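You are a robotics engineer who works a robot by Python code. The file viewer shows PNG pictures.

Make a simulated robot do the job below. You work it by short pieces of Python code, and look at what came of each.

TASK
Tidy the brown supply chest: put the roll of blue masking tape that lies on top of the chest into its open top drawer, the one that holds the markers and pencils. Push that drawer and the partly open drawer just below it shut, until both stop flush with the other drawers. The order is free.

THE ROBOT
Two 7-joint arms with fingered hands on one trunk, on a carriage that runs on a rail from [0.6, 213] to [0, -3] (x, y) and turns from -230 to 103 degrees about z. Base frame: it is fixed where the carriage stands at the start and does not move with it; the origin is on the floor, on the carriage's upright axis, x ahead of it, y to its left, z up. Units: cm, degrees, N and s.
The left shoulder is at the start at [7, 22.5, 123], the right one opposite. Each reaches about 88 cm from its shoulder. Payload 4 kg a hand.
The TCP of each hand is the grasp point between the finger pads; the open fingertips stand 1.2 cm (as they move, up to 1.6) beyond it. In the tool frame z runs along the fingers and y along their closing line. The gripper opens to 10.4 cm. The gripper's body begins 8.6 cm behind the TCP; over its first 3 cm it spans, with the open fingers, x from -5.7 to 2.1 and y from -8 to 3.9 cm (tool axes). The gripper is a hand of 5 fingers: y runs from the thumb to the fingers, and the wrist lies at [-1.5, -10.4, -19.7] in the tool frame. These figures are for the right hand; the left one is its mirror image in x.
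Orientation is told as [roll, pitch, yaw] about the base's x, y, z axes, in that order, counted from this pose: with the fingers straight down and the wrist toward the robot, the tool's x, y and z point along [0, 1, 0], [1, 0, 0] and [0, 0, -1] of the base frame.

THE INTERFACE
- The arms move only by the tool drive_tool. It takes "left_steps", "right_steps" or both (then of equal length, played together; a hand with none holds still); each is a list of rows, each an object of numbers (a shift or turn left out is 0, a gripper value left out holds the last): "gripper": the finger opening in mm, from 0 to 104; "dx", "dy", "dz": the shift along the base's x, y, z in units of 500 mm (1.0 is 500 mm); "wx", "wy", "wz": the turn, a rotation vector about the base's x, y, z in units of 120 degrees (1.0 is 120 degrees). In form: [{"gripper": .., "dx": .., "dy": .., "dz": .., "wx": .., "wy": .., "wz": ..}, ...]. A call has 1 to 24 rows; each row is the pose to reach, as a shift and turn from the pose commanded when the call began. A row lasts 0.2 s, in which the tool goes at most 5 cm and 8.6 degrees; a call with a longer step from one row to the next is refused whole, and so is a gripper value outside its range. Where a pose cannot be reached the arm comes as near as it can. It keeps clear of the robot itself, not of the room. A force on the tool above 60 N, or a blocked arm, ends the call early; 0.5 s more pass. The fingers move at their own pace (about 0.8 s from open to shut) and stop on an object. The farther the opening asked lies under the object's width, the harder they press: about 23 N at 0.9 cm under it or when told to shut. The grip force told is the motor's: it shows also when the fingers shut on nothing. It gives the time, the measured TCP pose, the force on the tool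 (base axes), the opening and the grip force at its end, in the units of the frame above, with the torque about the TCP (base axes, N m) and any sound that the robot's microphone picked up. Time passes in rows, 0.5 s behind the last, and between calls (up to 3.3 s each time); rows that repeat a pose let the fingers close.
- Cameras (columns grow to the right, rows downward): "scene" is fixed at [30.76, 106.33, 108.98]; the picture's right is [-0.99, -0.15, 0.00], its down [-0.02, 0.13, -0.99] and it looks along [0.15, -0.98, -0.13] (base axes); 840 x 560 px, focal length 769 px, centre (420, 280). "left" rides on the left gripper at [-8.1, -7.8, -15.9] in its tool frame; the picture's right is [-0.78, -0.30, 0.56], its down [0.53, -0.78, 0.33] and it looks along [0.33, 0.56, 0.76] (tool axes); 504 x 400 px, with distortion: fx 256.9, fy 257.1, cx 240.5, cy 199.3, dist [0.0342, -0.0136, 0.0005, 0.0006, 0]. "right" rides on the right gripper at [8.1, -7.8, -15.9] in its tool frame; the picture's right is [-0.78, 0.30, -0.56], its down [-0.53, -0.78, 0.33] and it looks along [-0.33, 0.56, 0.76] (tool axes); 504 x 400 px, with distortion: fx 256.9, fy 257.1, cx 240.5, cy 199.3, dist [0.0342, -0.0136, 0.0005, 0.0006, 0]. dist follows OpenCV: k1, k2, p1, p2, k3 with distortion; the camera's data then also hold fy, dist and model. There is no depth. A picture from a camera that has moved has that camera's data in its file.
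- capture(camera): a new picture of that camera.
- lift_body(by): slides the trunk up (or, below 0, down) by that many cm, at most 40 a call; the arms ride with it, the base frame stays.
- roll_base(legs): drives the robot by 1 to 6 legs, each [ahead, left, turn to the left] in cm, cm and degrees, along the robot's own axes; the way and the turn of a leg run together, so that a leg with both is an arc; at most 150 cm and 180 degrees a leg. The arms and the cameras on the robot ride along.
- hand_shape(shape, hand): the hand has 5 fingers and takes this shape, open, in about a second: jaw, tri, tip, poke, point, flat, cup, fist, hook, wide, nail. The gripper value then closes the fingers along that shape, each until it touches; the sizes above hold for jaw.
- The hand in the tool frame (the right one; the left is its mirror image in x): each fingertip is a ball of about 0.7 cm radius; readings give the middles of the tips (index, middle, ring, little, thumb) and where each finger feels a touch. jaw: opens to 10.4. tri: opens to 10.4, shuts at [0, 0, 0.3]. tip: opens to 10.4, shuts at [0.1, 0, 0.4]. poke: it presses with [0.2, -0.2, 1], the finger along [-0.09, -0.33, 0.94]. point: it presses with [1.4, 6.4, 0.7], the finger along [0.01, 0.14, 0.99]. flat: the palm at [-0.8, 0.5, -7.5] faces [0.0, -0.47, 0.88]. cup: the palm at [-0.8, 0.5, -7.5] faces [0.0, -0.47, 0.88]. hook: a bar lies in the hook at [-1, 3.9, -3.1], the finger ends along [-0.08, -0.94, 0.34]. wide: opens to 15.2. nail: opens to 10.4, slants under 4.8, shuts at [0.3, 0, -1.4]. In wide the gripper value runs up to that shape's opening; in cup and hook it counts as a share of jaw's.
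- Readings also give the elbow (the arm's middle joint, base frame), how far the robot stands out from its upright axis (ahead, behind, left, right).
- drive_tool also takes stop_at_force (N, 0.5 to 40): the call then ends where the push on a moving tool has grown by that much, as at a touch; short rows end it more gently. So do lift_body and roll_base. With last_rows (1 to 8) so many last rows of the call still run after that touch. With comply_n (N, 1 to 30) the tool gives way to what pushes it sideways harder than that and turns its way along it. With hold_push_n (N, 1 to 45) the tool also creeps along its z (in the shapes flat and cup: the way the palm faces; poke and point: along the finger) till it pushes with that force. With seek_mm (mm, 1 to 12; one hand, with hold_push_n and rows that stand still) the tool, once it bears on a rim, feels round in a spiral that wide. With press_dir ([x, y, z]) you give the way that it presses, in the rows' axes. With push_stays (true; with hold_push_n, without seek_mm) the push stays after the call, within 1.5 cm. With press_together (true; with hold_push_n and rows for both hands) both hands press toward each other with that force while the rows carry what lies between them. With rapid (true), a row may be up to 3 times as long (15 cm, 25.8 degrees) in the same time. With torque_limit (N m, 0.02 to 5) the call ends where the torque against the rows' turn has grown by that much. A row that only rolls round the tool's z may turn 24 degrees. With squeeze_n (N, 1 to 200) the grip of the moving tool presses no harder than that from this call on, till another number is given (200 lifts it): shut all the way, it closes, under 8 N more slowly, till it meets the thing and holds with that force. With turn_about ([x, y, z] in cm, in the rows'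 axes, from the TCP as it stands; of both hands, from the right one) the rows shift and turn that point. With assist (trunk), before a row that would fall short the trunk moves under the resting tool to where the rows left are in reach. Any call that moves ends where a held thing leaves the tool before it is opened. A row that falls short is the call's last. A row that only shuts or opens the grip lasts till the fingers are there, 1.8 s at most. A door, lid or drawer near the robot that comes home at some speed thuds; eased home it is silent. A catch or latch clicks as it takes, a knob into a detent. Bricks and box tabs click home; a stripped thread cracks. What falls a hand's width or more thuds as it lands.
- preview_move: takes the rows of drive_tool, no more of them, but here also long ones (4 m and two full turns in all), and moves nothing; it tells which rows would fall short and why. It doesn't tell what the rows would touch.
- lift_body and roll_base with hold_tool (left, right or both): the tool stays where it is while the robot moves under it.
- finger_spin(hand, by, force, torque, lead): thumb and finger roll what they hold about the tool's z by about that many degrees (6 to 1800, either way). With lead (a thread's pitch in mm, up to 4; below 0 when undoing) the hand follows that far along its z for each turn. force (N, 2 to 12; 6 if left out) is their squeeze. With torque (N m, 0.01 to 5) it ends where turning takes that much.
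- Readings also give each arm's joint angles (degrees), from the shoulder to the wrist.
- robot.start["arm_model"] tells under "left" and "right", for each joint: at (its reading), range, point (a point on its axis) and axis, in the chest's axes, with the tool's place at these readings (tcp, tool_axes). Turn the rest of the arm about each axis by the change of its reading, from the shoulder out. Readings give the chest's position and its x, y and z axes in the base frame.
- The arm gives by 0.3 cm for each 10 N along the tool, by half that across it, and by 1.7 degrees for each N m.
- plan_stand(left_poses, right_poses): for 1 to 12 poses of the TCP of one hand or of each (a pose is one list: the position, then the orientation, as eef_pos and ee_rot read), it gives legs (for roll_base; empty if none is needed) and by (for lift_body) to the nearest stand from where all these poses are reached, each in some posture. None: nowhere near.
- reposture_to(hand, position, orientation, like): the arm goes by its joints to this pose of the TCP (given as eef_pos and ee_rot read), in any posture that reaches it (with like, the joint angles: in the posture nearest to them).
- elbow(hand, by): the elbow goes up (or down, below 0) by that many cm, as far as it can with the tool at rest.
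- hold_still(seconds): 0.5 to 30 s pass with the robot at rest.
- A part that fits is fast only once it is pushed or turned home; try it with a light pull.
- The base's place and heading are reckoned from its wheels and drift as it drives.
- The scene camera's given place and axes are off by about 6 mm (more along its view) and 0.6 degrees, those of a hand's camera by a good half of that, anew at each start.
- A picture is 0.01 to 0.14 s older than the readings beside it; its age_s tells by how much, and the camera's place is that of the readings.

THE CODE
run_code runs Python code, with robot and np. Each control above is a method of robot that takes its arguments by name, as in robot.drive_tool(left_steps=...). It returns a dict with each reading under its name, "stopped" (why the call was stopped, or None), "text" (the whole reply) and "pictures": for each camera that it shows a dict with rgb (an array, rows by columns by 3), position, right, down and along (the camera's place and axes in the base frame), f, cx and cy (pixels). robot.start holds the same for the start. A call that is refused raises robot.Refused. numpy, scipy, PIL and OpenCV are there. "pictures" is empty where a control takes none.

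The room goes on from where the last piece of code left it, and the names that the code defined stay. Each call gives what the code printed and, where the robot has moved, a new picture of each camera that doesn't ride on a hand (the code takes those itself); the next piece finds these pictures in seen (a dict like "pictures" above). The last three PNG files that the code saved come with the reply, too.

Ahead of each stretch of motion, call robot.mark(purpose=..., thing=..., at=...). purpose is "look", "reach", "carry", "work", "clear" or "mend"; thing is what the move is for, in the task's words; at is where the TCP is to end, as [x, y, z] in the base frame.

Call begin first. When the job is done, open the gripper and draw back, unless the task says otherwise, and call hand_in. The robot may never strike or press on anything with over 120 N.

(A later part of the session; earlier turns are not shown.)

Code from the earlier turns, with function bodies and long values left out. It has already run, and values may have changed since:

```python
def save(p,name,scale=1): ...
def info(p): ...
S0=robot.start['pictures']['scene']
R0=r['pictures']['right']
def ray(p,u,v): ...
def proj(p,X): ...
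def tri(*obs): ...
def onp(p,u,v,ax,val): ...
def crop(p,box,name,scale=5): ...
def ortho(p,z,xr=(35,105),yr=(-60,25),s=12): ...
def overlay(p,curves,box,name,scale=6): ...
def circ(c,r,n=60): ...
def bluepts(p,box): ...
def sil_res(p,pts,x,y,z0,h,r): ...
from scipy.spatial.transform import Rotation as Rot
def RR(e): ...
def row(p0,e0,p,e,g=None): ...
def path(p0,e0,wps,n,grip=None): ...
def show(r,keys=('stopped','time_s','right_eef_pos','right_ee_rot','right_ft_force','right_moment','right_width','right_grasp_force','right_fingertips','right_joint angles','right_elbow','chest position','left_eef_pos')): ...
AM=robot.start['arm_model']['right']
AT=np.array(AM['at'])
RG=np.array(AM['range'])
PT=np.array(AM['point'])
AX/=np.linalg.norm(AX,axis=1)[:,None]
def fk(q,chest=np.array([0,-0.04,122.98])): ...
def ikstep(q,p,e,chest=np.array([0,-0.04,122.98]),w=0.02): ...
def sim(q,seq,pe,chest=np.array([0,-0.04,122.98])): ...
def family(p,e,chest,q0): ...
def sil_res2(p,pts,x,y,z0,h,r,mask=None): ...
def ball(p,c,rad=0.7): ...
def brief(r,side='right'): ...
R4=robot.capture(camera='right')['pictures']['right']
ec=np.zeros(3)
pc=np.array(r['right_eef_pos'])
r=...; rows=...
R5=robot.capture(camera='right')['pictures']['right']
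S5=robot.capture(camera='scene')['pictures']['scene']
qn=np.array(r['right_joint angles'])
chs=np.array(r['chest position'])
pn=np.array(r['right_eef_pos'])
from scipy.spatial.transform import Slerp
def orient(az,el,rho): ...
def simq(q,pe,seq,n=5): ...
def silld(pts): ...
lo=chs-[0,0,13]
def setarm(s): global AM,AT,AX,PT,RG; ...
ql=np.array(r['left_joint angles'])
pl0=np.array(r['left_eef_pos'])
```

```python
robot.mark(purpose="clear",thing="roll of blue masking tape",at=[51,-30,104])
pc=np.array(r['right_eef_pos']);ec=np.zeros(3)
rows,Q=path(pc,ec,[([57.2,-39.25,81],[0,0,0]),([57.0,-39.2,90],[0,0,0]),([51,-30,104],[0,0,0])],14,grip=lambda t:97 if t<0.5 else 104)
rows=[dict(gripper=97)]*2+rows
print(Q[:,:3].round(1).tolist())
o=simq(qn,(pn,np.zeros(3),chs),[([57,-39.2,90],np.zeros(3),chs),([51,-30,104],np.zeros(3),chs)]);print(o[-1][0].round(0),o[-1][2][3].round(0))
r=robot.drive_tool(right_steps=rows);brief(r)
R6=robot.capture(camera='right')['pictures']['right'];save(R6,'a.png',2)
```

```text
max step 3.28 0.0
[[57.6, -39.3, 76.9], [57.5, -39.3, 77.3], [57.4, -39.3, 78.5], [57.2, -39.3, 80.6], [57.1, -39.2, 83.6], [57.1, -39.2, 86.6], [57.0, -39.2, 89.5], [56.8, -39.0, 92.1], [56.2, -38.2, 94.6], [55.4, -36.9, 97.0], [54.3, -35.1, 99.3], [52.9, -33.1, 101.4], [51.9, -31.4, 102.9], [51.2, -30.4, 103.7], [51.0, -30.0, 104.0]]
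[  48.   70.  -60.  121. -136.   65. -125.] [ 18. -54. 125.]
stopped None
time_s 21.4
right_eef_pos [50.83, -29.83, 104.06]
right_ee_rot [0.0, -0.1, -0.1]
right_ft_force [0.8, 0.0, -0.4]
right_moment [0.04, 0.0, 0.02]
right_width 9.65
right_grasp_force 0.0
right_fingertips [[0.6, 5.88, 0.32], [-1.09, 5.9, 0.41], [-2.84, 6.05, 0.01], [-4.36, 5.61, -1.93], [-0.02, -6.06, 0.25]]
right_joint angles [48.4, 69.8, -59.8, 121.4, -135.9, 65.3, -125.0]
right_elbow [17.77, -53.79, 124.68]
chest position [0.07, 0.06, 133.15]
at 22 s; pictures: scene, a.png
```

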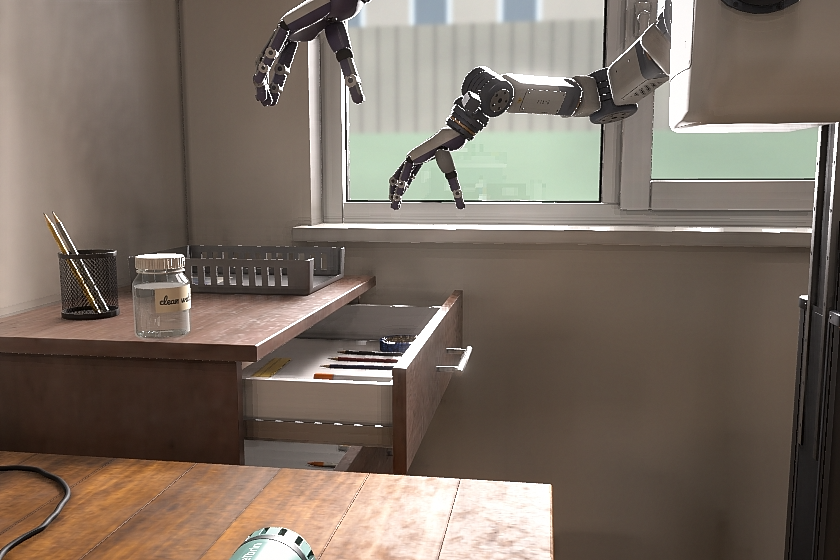

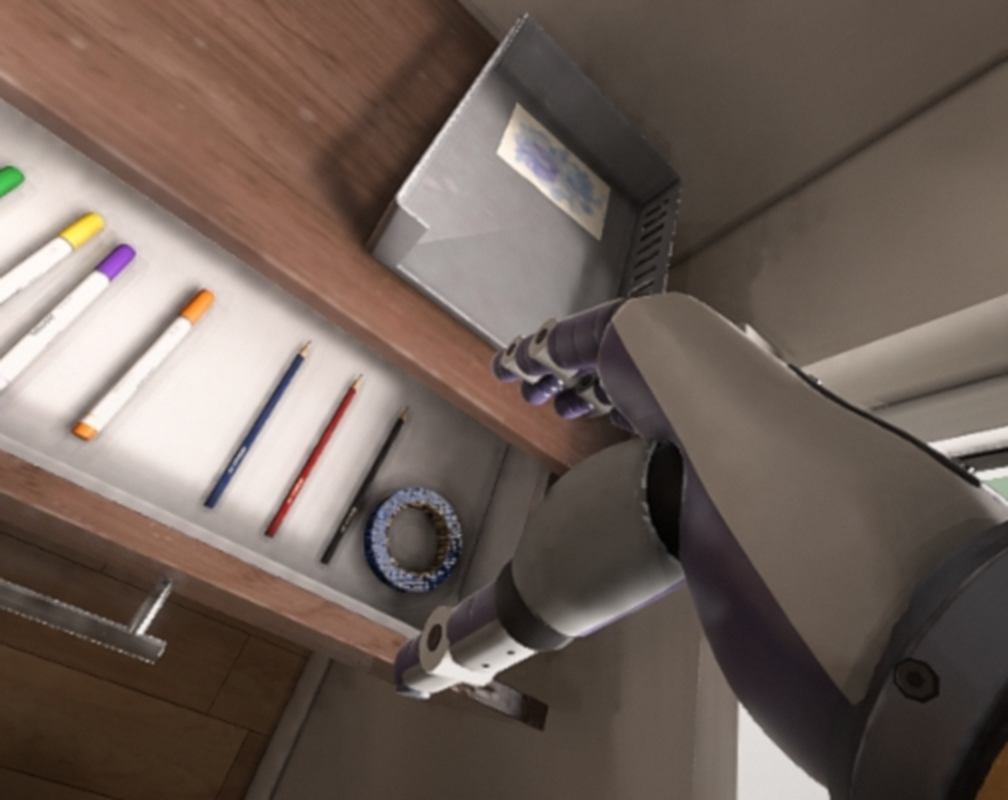

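```python
pl0=np.array(r['left_eef_pos']);el0=np.array(r['left_ee_rot']);ql=np.array(r['left_joint angles'])
EP=np.array([0,-50,0.])
rows,Q=path(pl0,el0,[([47,4,103],[0,-24,0]),([42,0.3,89],[0,-44,0]),([43.2,-1,80.5],EP)],17,grip=lambda t:max(6,104-98*t/0.55))
print(robot.preview_move(left_steps=rows+[row(pl0,el0,[65,-1,80.5],EP)])['text'])
setarm('left');q=ql.copy()
for c in Q[1:]:
    q,er=ikstep(q,c[:3],c[3:],chs);P,R,pts=fk(q,chs);print(c.round(0),q.round(0),pts[3].round(0),pts[5].round(0),pts[6].round(0),round(er,2))
```

```text
max step 3.67 5.11
every row is in reach
left fingertips at the last pose, as now bent (base frame): [[68.9, -1.5, 84.8], [69.0, 0.2, 84.8], [68.8, 1.9, 85.1], [67.2, 3.4, 86.1], [61.3, -0.9, 75.9]]
[ 60.   9. 119.   0.  -0.   0.] [ 83.  32. -72. 103.  52. -91.  65.] [ 37.  39. 130.] [ 49.  10. 138.] [ 53.  10. 134.] 0.0
[ 59.   9. 118.   0.  -2.   0.] [ 82.  32. -72. 106.  50. -91.  67.] [ 37.  39. 129.] [ 48.  10. 137.] [ 51.  10. 133.] 0.01
[ 57.   8. 117.   0.  -4.   0.] [ 80.  33. -74. 111.  46. -91.  71.] [ 36.  40. 128.] [ 46.  10. 136.] [ 49.  10. 131.] 0.01
[ 55.   8. 114.   0.  -7.   0.] [ 77.  34. -76. 117.  40. -92.  76.] [ 36.  40. 127.] [ 42.   9. 133.] [ 46.   9. 129.] 0.02
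[ 53.   7. 112.   0. -11.   0.] [ 74.  34. -80. 123.  31. -93.  82.] [ 35.  40. 125.] [ 39.   8. 129.] [ 43.   8. 126.] 0.02
[ 51.   6. 109.   0. -15.   0.] [ 70.  33. -85. 127.  21. -95.  87.] [ 35.  39. 123.] [ 36.   7. 125.] [ 40.   7. 122.] 0.02
[ 49.   5. 106.   0. -19.   0.] [ 66.  31. -90. 129.  10. -97.  92.] [ 35.  38. 121.] [ 33.   6. 122.] [ 37.   6. 118.] 0.02
[ 47.   4. 103.   0. -23.   0.] [ 62.  29. -97. 128.  -2. -99.  96.] [ 34.  37. 119.] [ 30.   6. 117.] [ 35.   6. 115.] 0.02
[ 46.   3. 100.   0. -28.   0.] [  58.   27. -103.  126.  -13. -101.   99.] [ 33.  36. 116.] [ 27.   5. 113.] [ 32.   5. 111.] 0.02
[ 44.   2.  97.   0. -33.   0.] [  54.   23. -109.  121.  -24. -103.  103.] [ 32.  34. 114.] [ 25.   4. 108.] [ 30.   4. 106.] 0.02
[ 43.   1.  94.   0. -38.   0.] [  50.   20. -114.  114.  -32. -105.  108.] [ 31.  32. 111.] [ 22.   3. 103.] [ 28.   3. 102.] 0.02
[ 42.   1.  90.   0. -42.   0.] [  46.   17. -118.  106.  -38. -105.  112.] [ 30.  31. 109.] [21.  2. 98.] [26.  2. 97.] 0.02
[ 42.  -0.  87.   0. -46.   0.] [  43.   14. -120.   96.  -42. -104.  117.] [ 29.  29. 108.] [21.  1. 93.] [26.  1. 93.] 0.02
[ 42.  -1.  84.   0. -48.   0.] [  40.   11. -121.   88.  -44. -103.  121.] [ 28.  27. 107.] [21.  1. 90.] [26.  1. 89.] 0.02
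[ 43.  -1.  82.   0. -49.   0.] [  38.    9. -121.   81.  -45. -101.  124.] [ 27.  26. 106.] [21.  1. 87.] [26.  1. 87.] 0.01
[ 43.  -1.  81.   0. -50.   0.] [  37.    8. -121.   77.  -45. -100.  126.] [ 27.  25. 105.] [21.  1. 86.] [27.  1. 85.] 0.01
[ 43.  -1.  80.   0. -50.   0.] [  36.    7. -121.   75.  -45. -100.  127.] [ 26.  25. 105.] [21.  1. 85.] [27.  1. 85.] 0.0
at 24 s; pictures: scene
```

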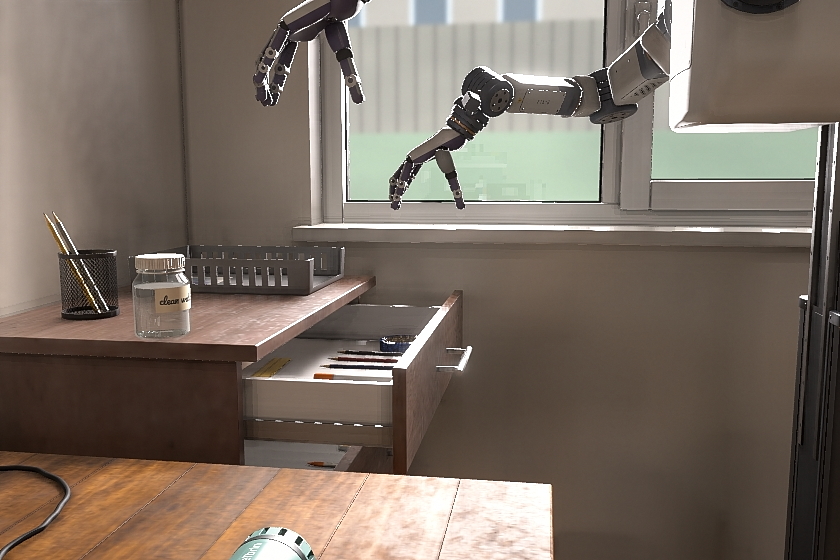

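```python
robot.mark(purpose="reach",thing="top drawer",at=[43.2,-1,80.5])
r=robot.drive_tool(left_steps=rows);brief(r,'left')
L7=robot.capture(camera='left')['pictures']['left'];save(L7,'a.png',2)
S7=robot.capture(camera='scene')['pictures']['scene'];crop(S7,(360,270,660,490),'b.png',4)
```

```text
stopped None
time_s 28.7
left_eef_pos [43.13, -0.98, 80.54]
left_ee_rot [0.0, -49.9, 0.1]
left_ft_force [-0.1, 0.4, -0.2]
left_moment [0.0, 0.01, -0.02]
left_width 0.54
left_grasp_force 0.0
left_fingertips [[-0.62, 1.03, 0.43], [1.09, 0.98, 0.39], [2.67, 1.11, 0.0], [4.28, 1.33, -1.18], [-0.03, -1.1, 0.29]]
left_joint angles [30.8, 10.1, -112.0, 75.8, -54.0, -94.5, 122.4]
left_elbow [23.66, 26.48, 103.71]
chest position [0.08, 0.03, 133.14]
at 30 s; pictures: scene, a.png, b.png
```

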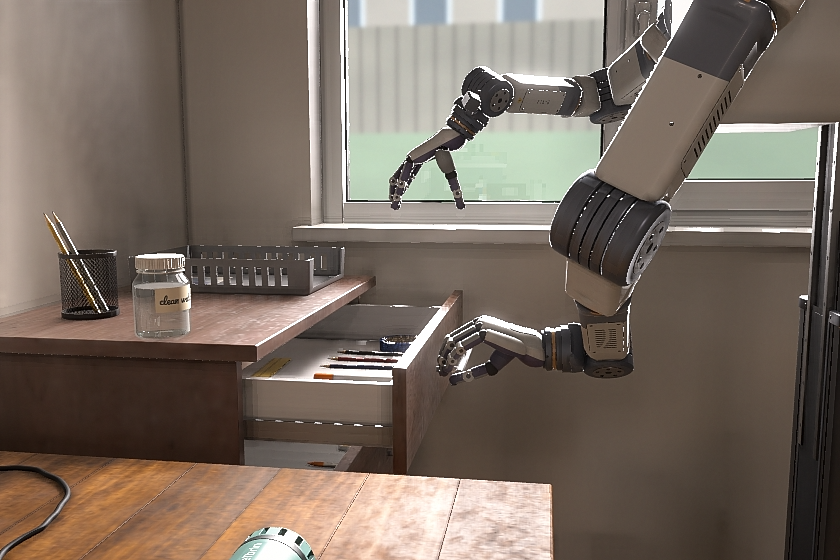

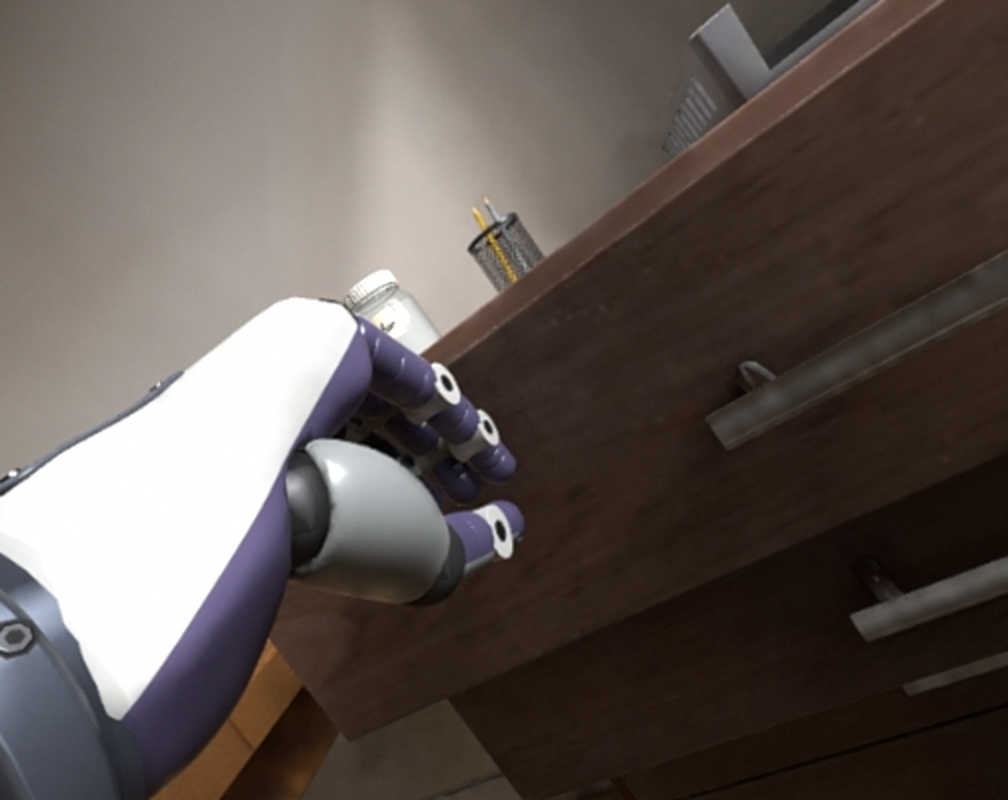

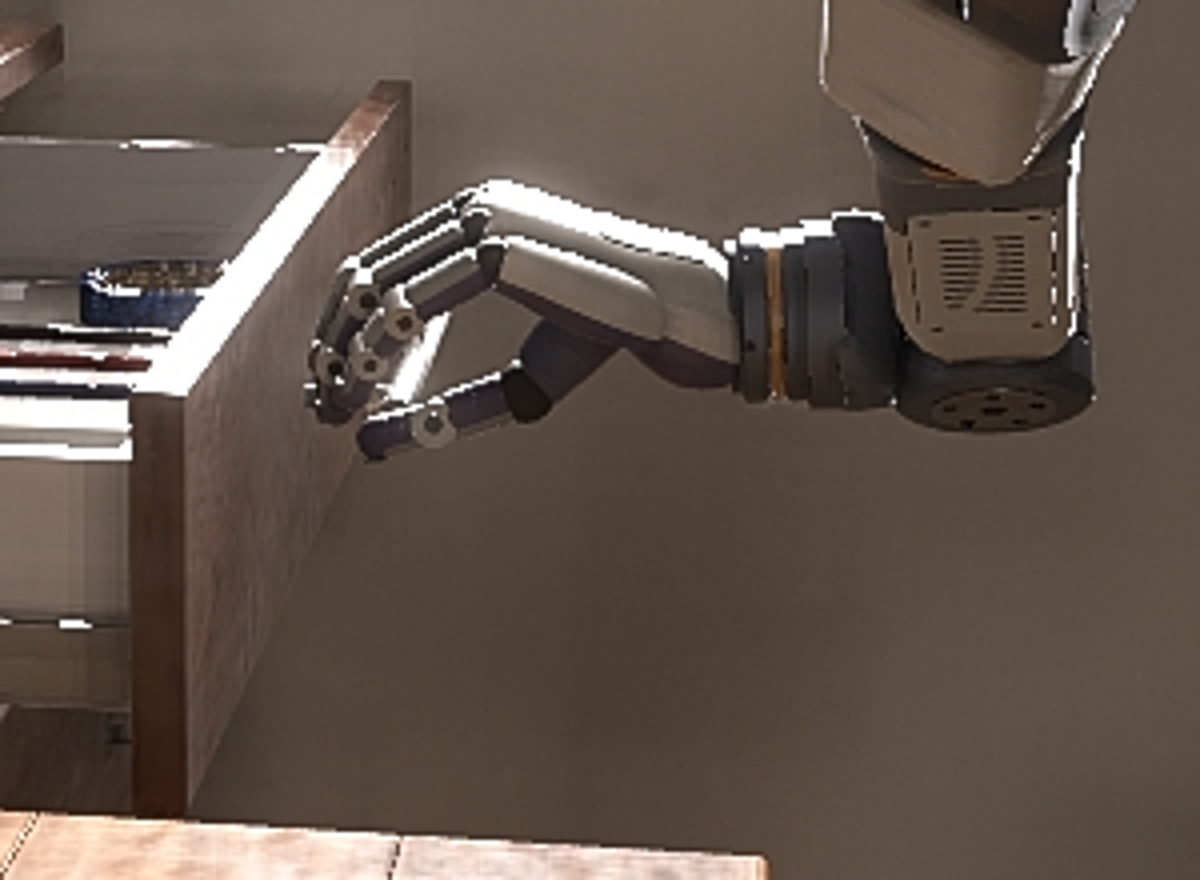

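```python
robot.mark(purpose="work",thing="top drawer",at=[64.4,-1,80.5])
v=np.array([0.3,0.5,0.5,0.5,0.5,0.6,0.8,1.0,1.2,1.3,1.3,1.3,1.3,1.3,1.3,1.2,1.0,0.8,0.6,0.4,0.3]);d=np.cumsum(v);print(d[-1])
r=robot.drive_tool(left_steps=[dict(dx=float(x/50)) for x in d]);brief(r,'left')
R8=robot.capture(camera='right')['pictures']['right'];save(R8,'a.png',2)
L8=robot.capture(camera='left')['pictures']['left'];save(L8,'b.png',2)
```

```text
18.000000000000004
stopped None
time_s 35.4
left_eef_pos [60.88, -0.96, 80.47]
left_ee_rot [-0.2, -49.8, 0.2]
left_ft_force [-3.6, -0.4, -2.1]
left_moment [-0.03, -0.07, 0.06]
left_width 0.53
left_grasp_force 0.1
left_fingertips [[-0.62, 1.03, 0.43], [1.09, 0.98, 0.39], [2.67, 1.11, 0.0], [4.28, 1.33, -1.18], [-0.03, -1.1, 0.29]]
left_joint angles [40.4, 2.0, -105.2, 49.0, -48.2, -71.0, 131.8]
left_elbow [28.57, 21.51, 106.84]
chest position [0.03, 0.05, 133.17]
  > left_touch: [-, [1.09, 3.02, 0.0], -, -, -]
at 37 s; pictures: scene, a.png, b.png
```

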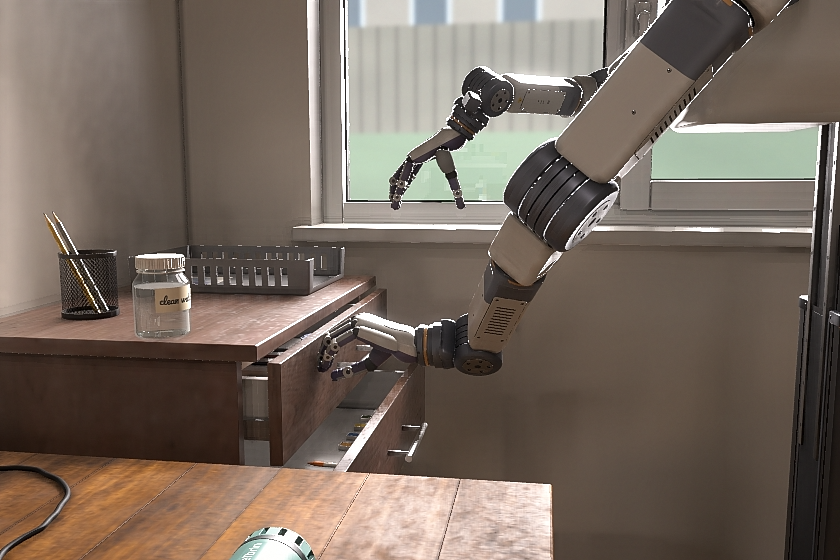

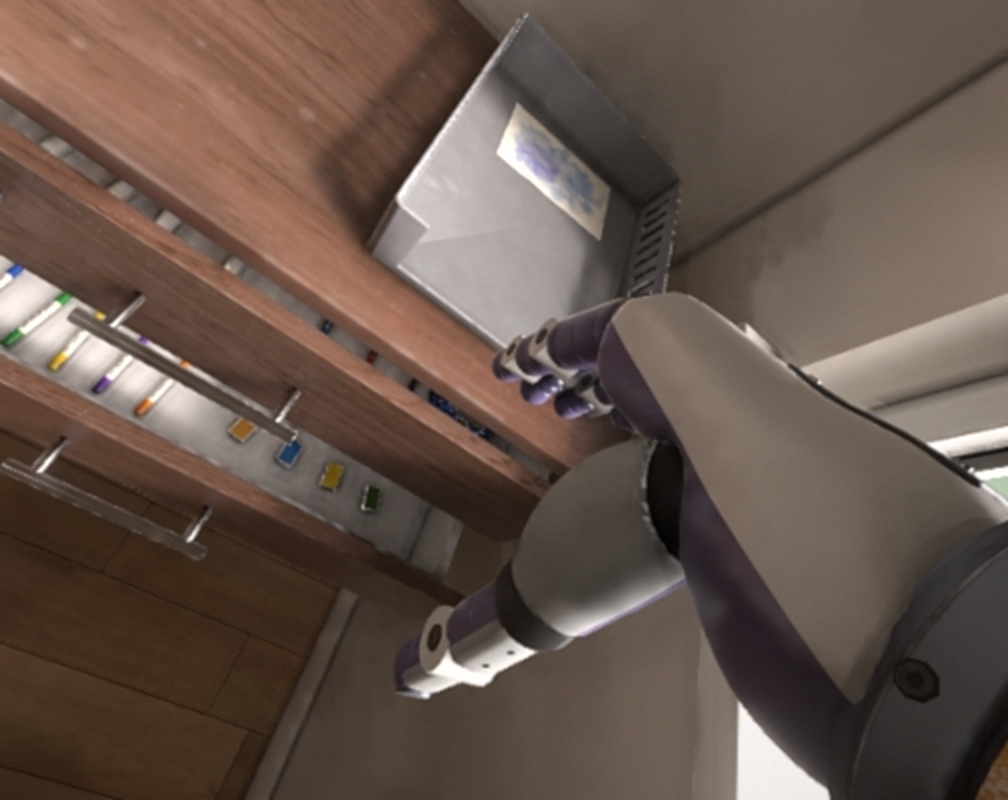

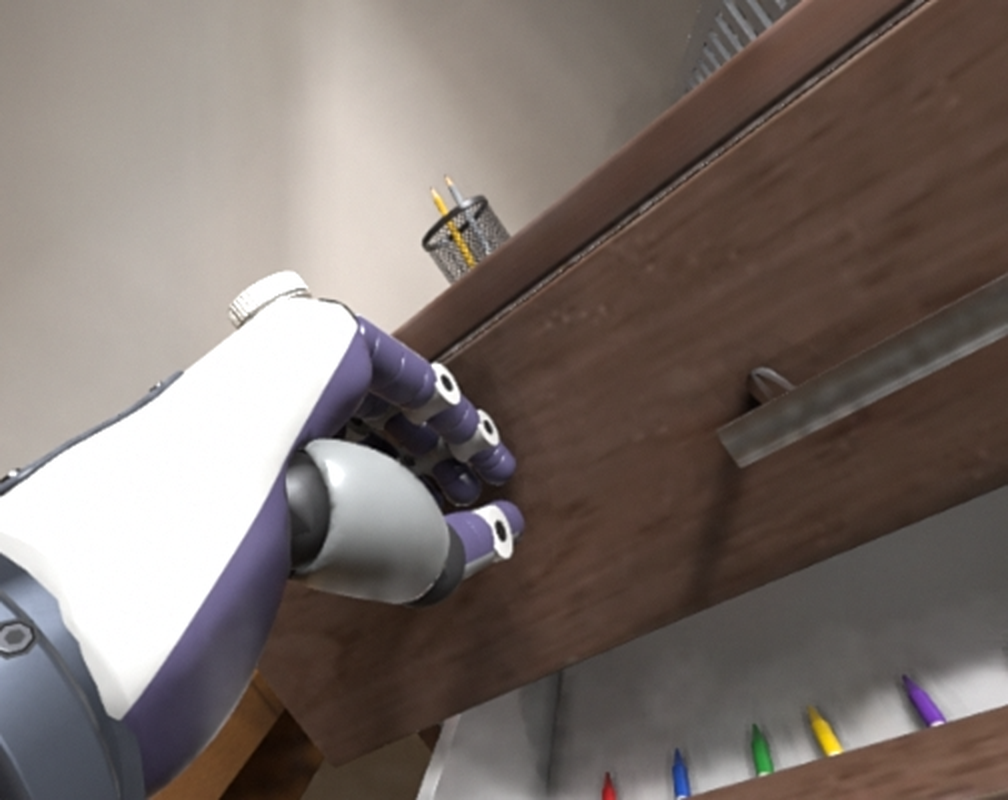

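```python
d=np.cumsum([0.4,0.5,0.5,0.5,0.4,0.3,0.3,0.25,0.25,0.25,0.25,0.25,0.25,0.25]);print(d[-1])
r=robot.drive_tool(left_steps=[dict(dx=float(x/50)) for x in d],stop_at_force=10);brief(r,'left');print([l for l in r['text'].split('\n') if ':' not in l or 'sound' in l])
R9=robot.capture(camera='right')['pictures']['right'];save(R9,'a.png',2)
L9=robot.capture(camera='left')['pictures']['left'];save(L9,'b.png',2)
S9=robot.capture(camera='scene')['pictures']['scene'];crop(S9,(210,270,450,490),'c.png',5)
```

```text
4.6499999999999995
stopped stopped in row 14 (left hand): the force on the tool changed by as much as was asked; the commanded pose now lies on the row's line, as far along as the tool got
time_s 42.5
left_eef_pos [64.69, -0.95, 80.27]
left_ee_rot [-0.4, -50.2, 0.4]
left_ft_force [-4.0, 0.9, -5.3]
left_moment [-0.08, -0.09, 0.05]
left_width 0.54
left_grasp_force 0.1
left_fingertips [[-0.62, 1.03, 0.43], [1.09, 0.98, 0.39], [2.67, 1.11, 0.0], [4.28, 1.33, -1.18], [-0.03, -1.1, 0.29]]
left_joint angles [39.3, -2.9, -98.5, 35.8, -55.2, -62.8, 136.2]
left_elbow [28.11, 18.48, 106.69]
chest position [0.07, 0.07, 133.16]
  > left_touch: [-, [1.08, 4.75, -2.86], -, -, -]
  > heard: click
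  > stopped in row 14 (left hand): the force on the tool changed by as much as was asked; the commanded pose now lies on the row's line, as far along as the tool got
[]
at 45 s; pictures: scene, a.png, b.png, c.png
```

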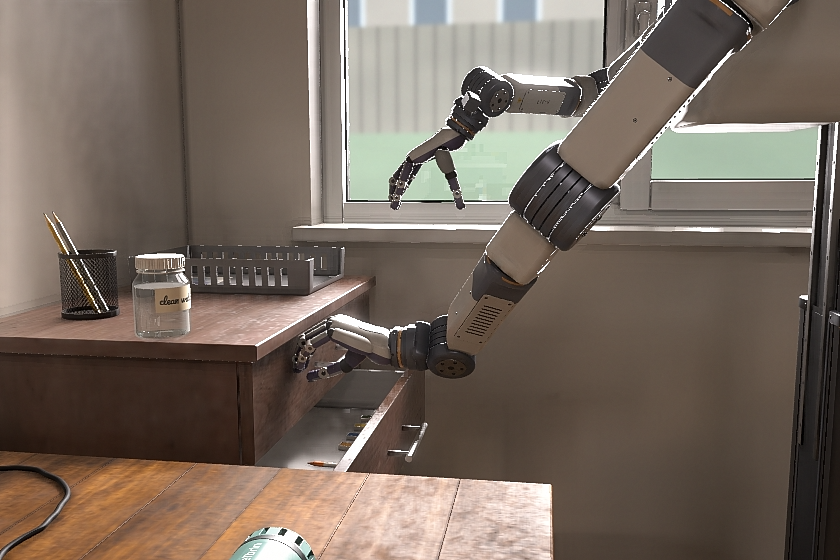

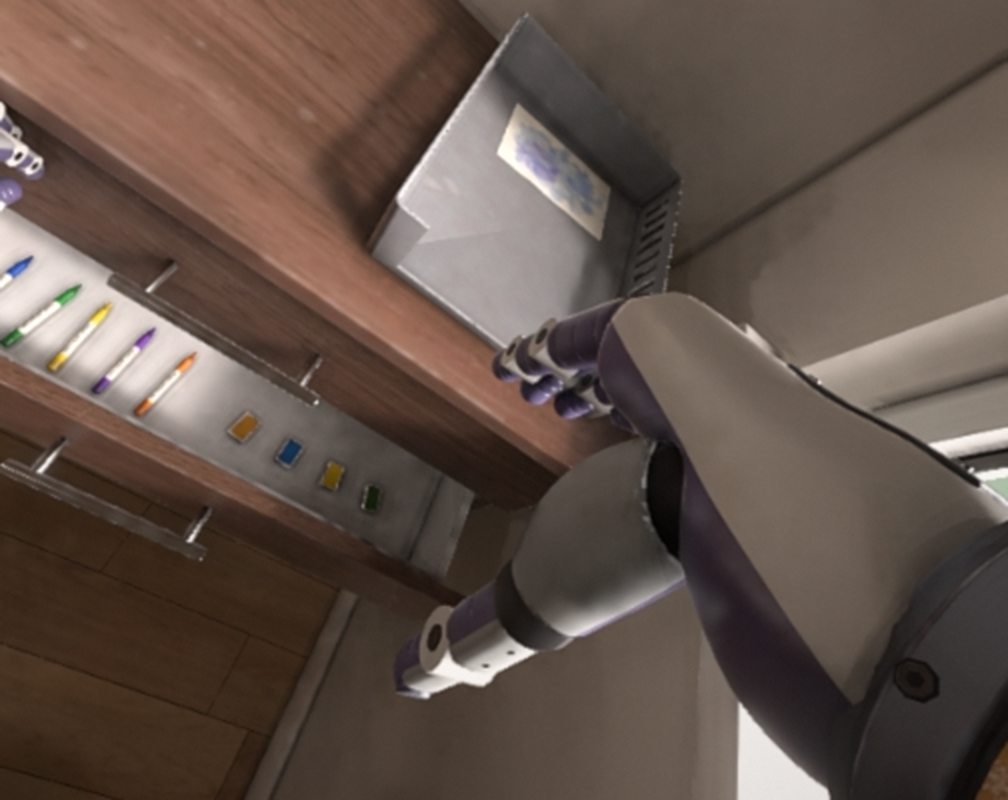

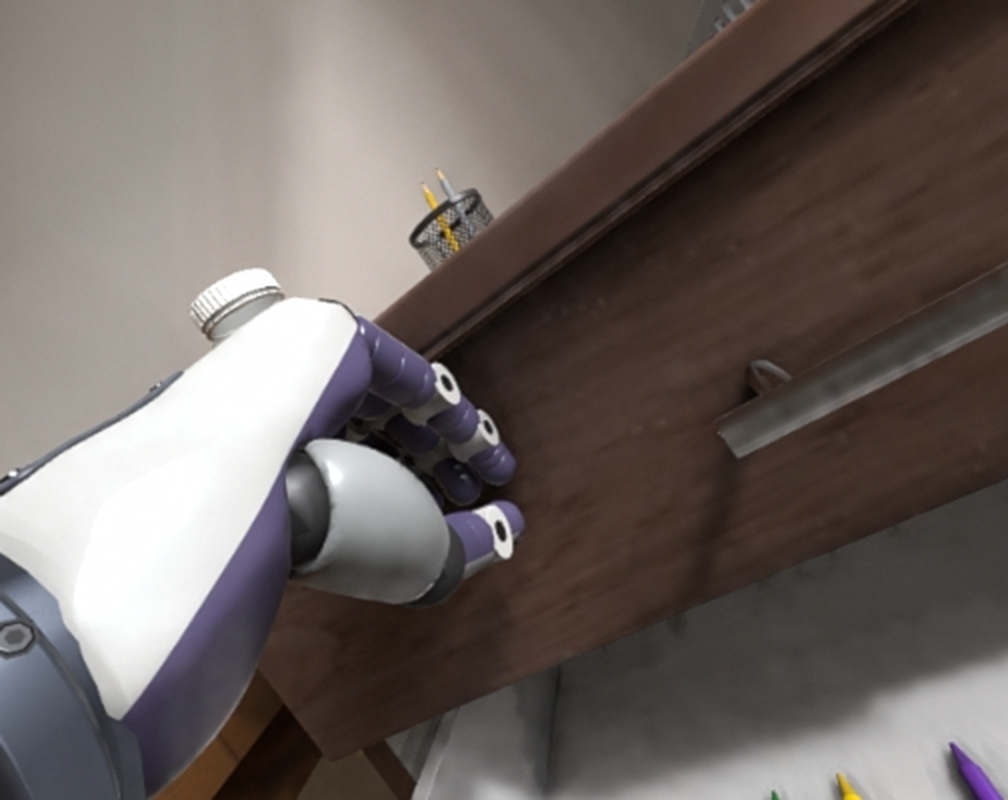

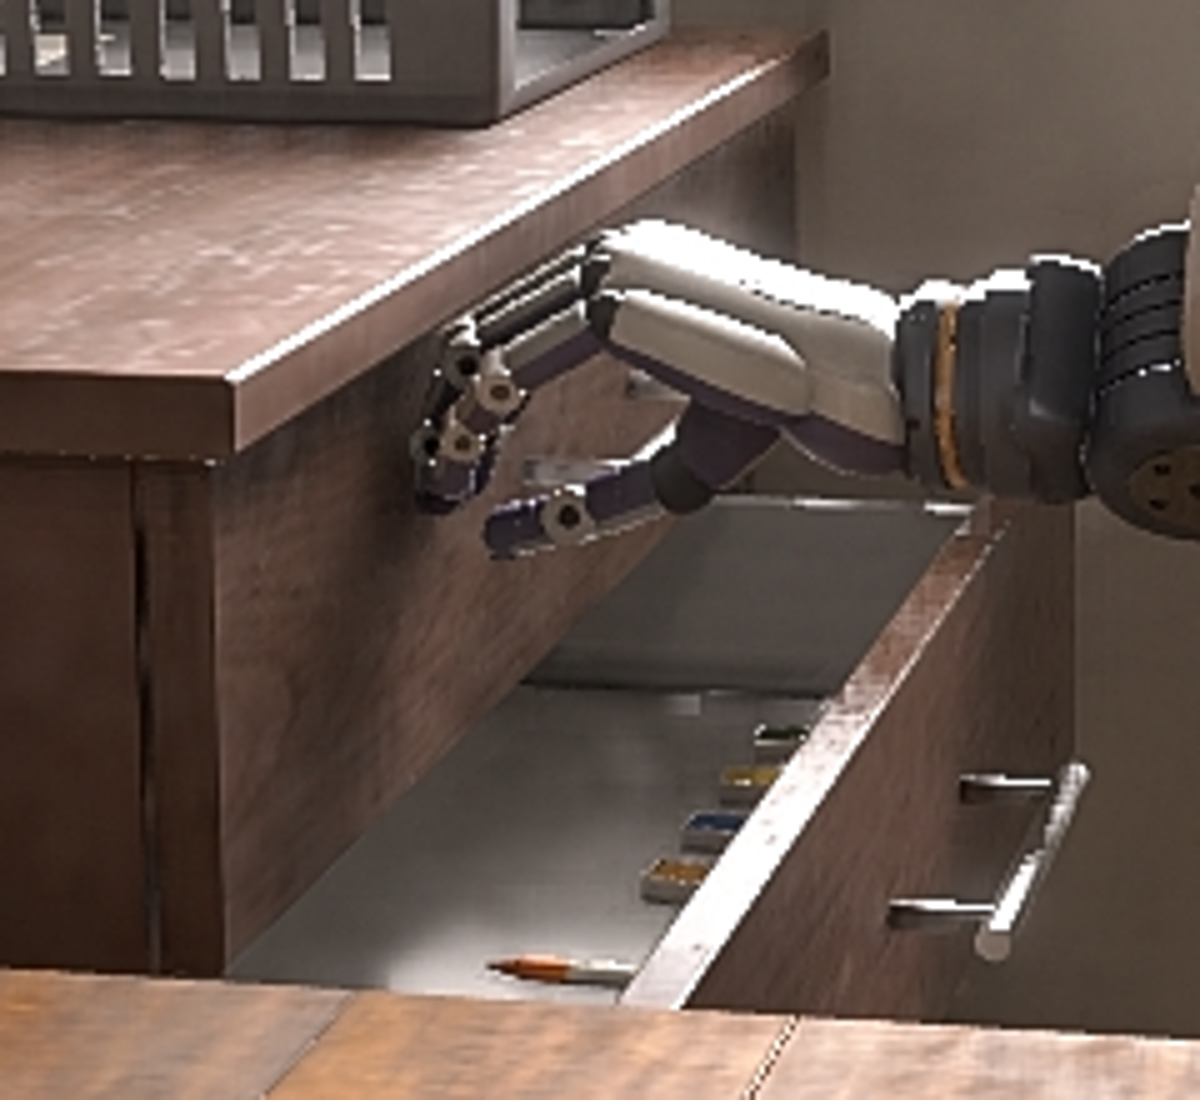

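```python
print('top face now (scene)',onp(S9,253,380,1,16),'before',onp(S0,406,400,1,16))
print('top handle posts base (R9 on z=79.7)',onp(R9,87,132.5,2,79.7),onp(R9,159,178.5,2,79.7),' R0',onp(R0,17.5,175,2,79.7),onp(R0,92,214,2,79.7))
print('lower posts base',tri((S9,388.5,452.5),(R9,32,220)),tri((S9,403,427.5),(R9,104,254)))
print('lower handle ends',tri((S9,408.5,458.5),(R9,2,232)),tri((S9,425.5,425),(R9,102,277)))
print('lower front top outer edge',[onp(R9,u,v,2,72.4) for u,v in [(0,188),(100,244),(180,288)]])
print('lower front L7 bottom-left corner',onp(L7,222,349,0,56), 'handle end',onp(L7,430,313,0,52))
```

```text
top face now (scene) [65.42 16.   83.71] before [45.88 16.   81.96]
top handle posts base (R9 on z=79.7) [ 66.23 -11.11  79.7 ] [ 66.18 -23.58  79.7 ]  R0 [ 46.45 -11.15  79.7 ] [ 46.45 -23.87  79.7 ]
lower posts base (array([ 53.86, -10.85,  65.2 ]), [0.61, 0.61]) (array([ 53.78, -23.5 ,  65.23]), [0.74, 0.74])
lower handle ends (array([50.3 , -8.84, 65.11]), [0.64, 0.64]) (array([ 50.08, -25.41,  65.2 ]), [0.79, 0.79])
lower front top outer edge [array([55. , -6.4, 72.4]), array([ 54.13, -21.82,  72.4 ]), array([ 53.44, -37.41,  72.4 ])]
lower front L7 bottom-left corner [56.   17.8  66.01] handle end [52.   -8.92 63.06]
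at 45 s; pictures: none, as the robot has not moved
```

```python
robot.mark(purpose="reach",thing="partly open drawer below the top drawer",at=[50.3,-1,65.6])
pc=np.array(r['left_eef_pos'])
rows,Q=path(pc,EP,[([50.3,-1,79.8],EP)],9)
r=robot.drive_tool(left_steps=rows);brief(r,'left')
if r['stopped'] is None and r['left_eef_pos'][0]<51:
    r=robot.lift_body(by=-14);brief(r,'left');print(r['right_elbow'],r['right_eef_pos'],r['right_ft_force'])
R10=robot.capture(camera='right')['pictures']['right'];save(R10,'a.png',2)
L10=robot.capture(camera='left')['pictures']['left'];save(L10,'b.png',2)
```

```text
max step 2.12 0.0
stopped None
time_s 47.8
left_eef_pos [50.44, -0.91, 80.3]
left_ee_rot [-0.3, -50.1, 0.3]
left_ft_force [0.8, 0.3, -0.2]
left_moment [0.0, -0.02, -0.01]
left_width 0.53
left_grasp_force 0.0
left_fingertips [[-0.62, 1.03, 0.43], [1.09, 0.98, 0.39], [2.67, 1.11, 0.0], [4.28, 1.33, -1.18], [-0.03, -1.1, 0.29]]
left_joint angles [30.2, 9.2, -100.7, 66.8, -58.1, -81.5, 123.3]
left_elbow [23.7, 25.98, 103.8]
chest position [0.07, 0.04, 133.12]
stopped None
time_s 50.3
left_eef_pos [50.32, -0.98, 66.34]
left_ee_rot [-0.3, -50.2, 0.3]
left_ft_force [0.8, 0.6, 0.0]
left_moment [0.0, 0.0, -0.02]
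left_width 0.53
left_grasp_force 0.1
left_fingertips [[-0.62, 1.03, 0.43], [1.09, 0.98, 0.39], [2.67, 1.11, 0.0], [4.28, 1.33, -1.18], [-0.03, -1.1, 0.29]]
left_joint angles [30.6, 8.8, -101.6, 66.1, -57.5, -81.8, 123.9]
left_elbow [23.82, 25.88, 90.16]
chest position [0.01, 0.02, 119.28]
[17.77, -54.0, 111.22] [50.92, -29.9, 90.13] [0.1, 0.1, -0.1]
at 52 s; pictures: scene, a.png, b.png
```

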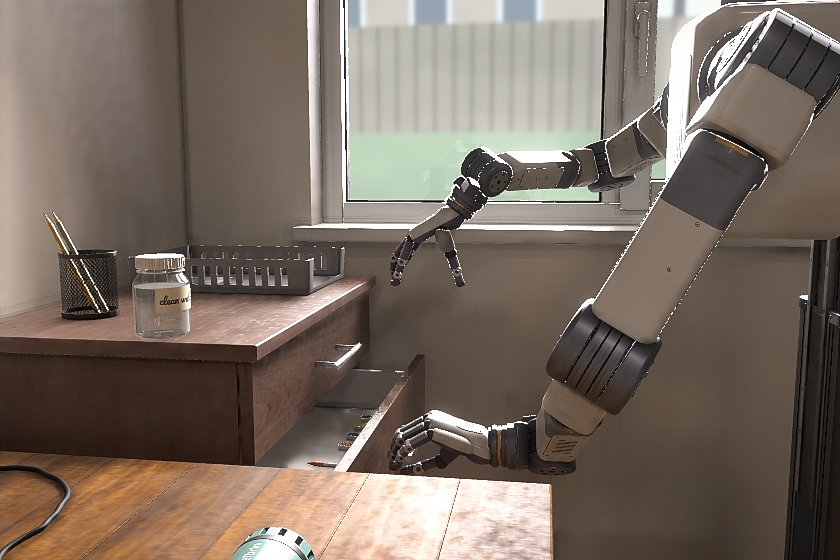

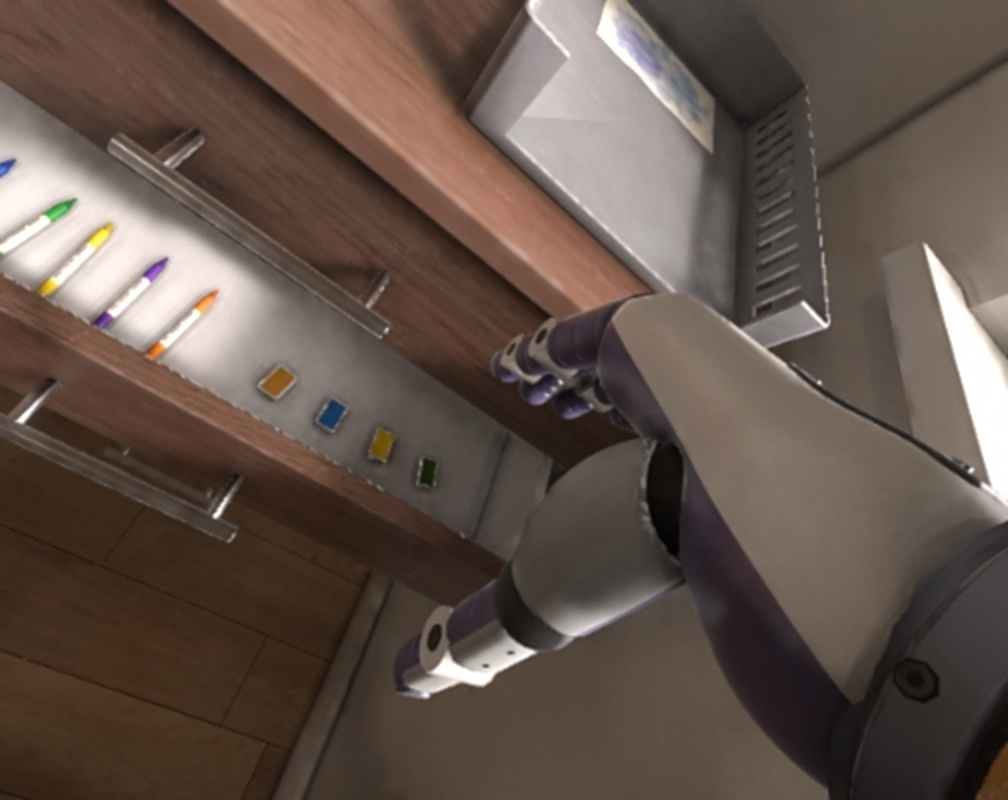

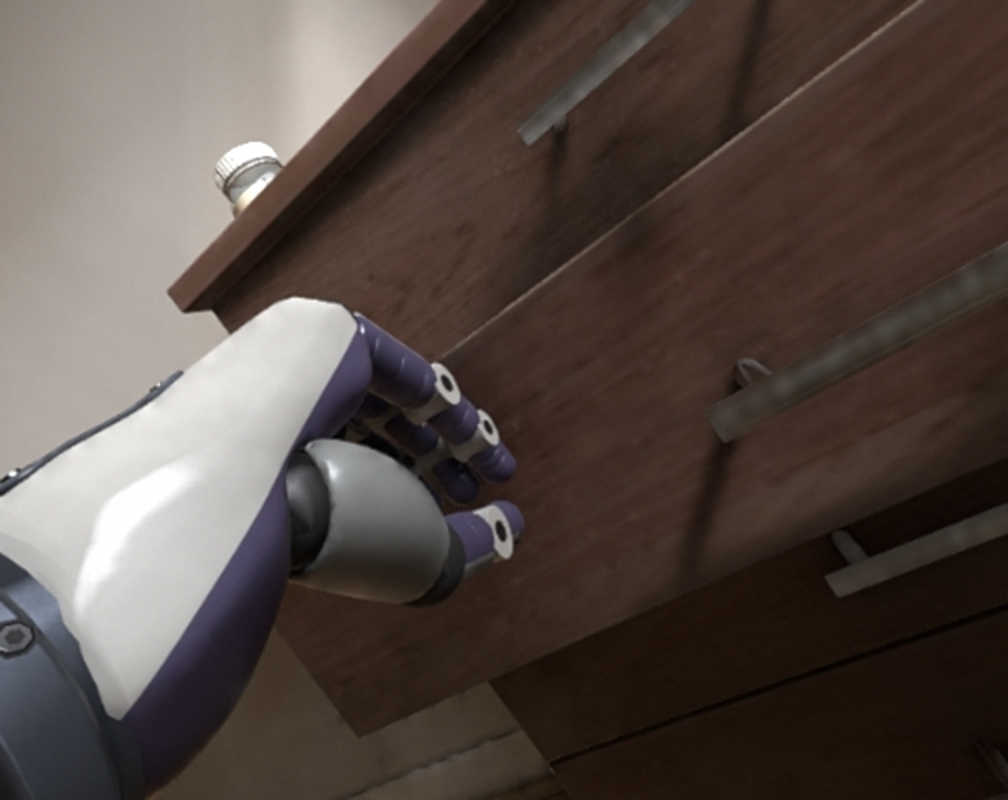

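```python
robot.mark(purpose="work",thing="partly open drawer below the top drawer",at=[64.6,-1,65.9])
v=np.array([0.3,0.5,0.5,0.5,0.5,0.6,0.8,1.0,1.1,1.1,1.1,1.0,0.9,0.7,0.5,0.4]);d=np.cumsum(v);print(d[-1])
r=robot.drive_tool(left_steps=[dict(dx=float(x/50),dz=-0.4*min(1,(i+1)/3)/50) for i,x in enumerate(d)]);brief(r,'left')
if r['stopped'] is None and abs(r['left_ft_force'][0])<12:
    d=np.cumsum([0.4,0.5,0.5,0.4,0.3,0.3,0.25,0.25,0.25,0.25,0.25,0.25,0.2,0.2])
    r=robot.drive_tool(left_steps=[dict(dx=float(x/50)) for x in d],stop_at_force=10);brief(r,'left')
R11=robot.capture(camera='right')['pictures']['right'];save(R11,'a.png',2)
L11=robot.capture(camera='left')['pictures']['left'];save(L11,'b.png',2)
S11=robot.capture(camera='scene')['pictures']['scene'];crop(S11,(210,270,450,490),'c.png',5)
```

```text
11.5
stopped None
time_s 56.1
left_eef_pos [61.47, -0.85, 65.44]
left_ee_rot [0.0, -49.9, 0.4]
left_ft_force [-10.7, 1.8, -2.8]
left_moment [-0.09, -0.15, 0.07]
left_width 0.49
left_grasp_force 0.0
left_fingertips [[-0.62, 1.03, 0.43], [1.07, 0.96, 0.42], [2.67, 1.11, 0.0], [4.28, 1.33, -1.18], [-0.03, -1.1, 0.29]]
left_joint angles [37.2, 0.3, -98.8, 43.6, -54.8, -67.3, 132.5]
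left_elbow [27.42, 20.83, 91.75]
chest position [-0.18, 0.07, 119.01]
  > left_touch: [-, [1.04, 2.9, -0.01], -, -, -]
stopped stopped in row 14 (left hand): the force on the tool changed by as much as was asked; the commanded pose now lies on the row's line, as far along as the tool got
time_s 59.6
left_eef_pos [64.71, -0.88, 65.42]
left_ee_rot [-0.3, -50.5, 0.9]
left_ft_force [-9.4, 2.2, -1.9]
left_moment [-0.07, -0.21, 0.15]
left_width 0.61
left_grasp_force 0.2
left_fingertips [[-0.62, 1.03, 0.43], [1.11, 1.15, 0.55], [2.67, 1.11, 0.0], [4.28, 1.33, -1.18], [-0.03, -1.1, 0.29]]
left_joint angles [37.6, -5.7, -95.6, 29.8, -59.2, -61.1, 138.4]
left_elbow [27.19, 17.22, 92.36]
chest position [-0.09, 0.04, 119.08]
  > left_touch: [-, [1.08, 3.1, -0.08], -, -, -]
  > heard: click
  > stopped in row 14 (left hand): the force on the tool changed by as much as was asked; the commanded pose now lies on the row's line, as far along as the tool got
at 62 s; pictures: scene, a.png, b.png, c.png
```

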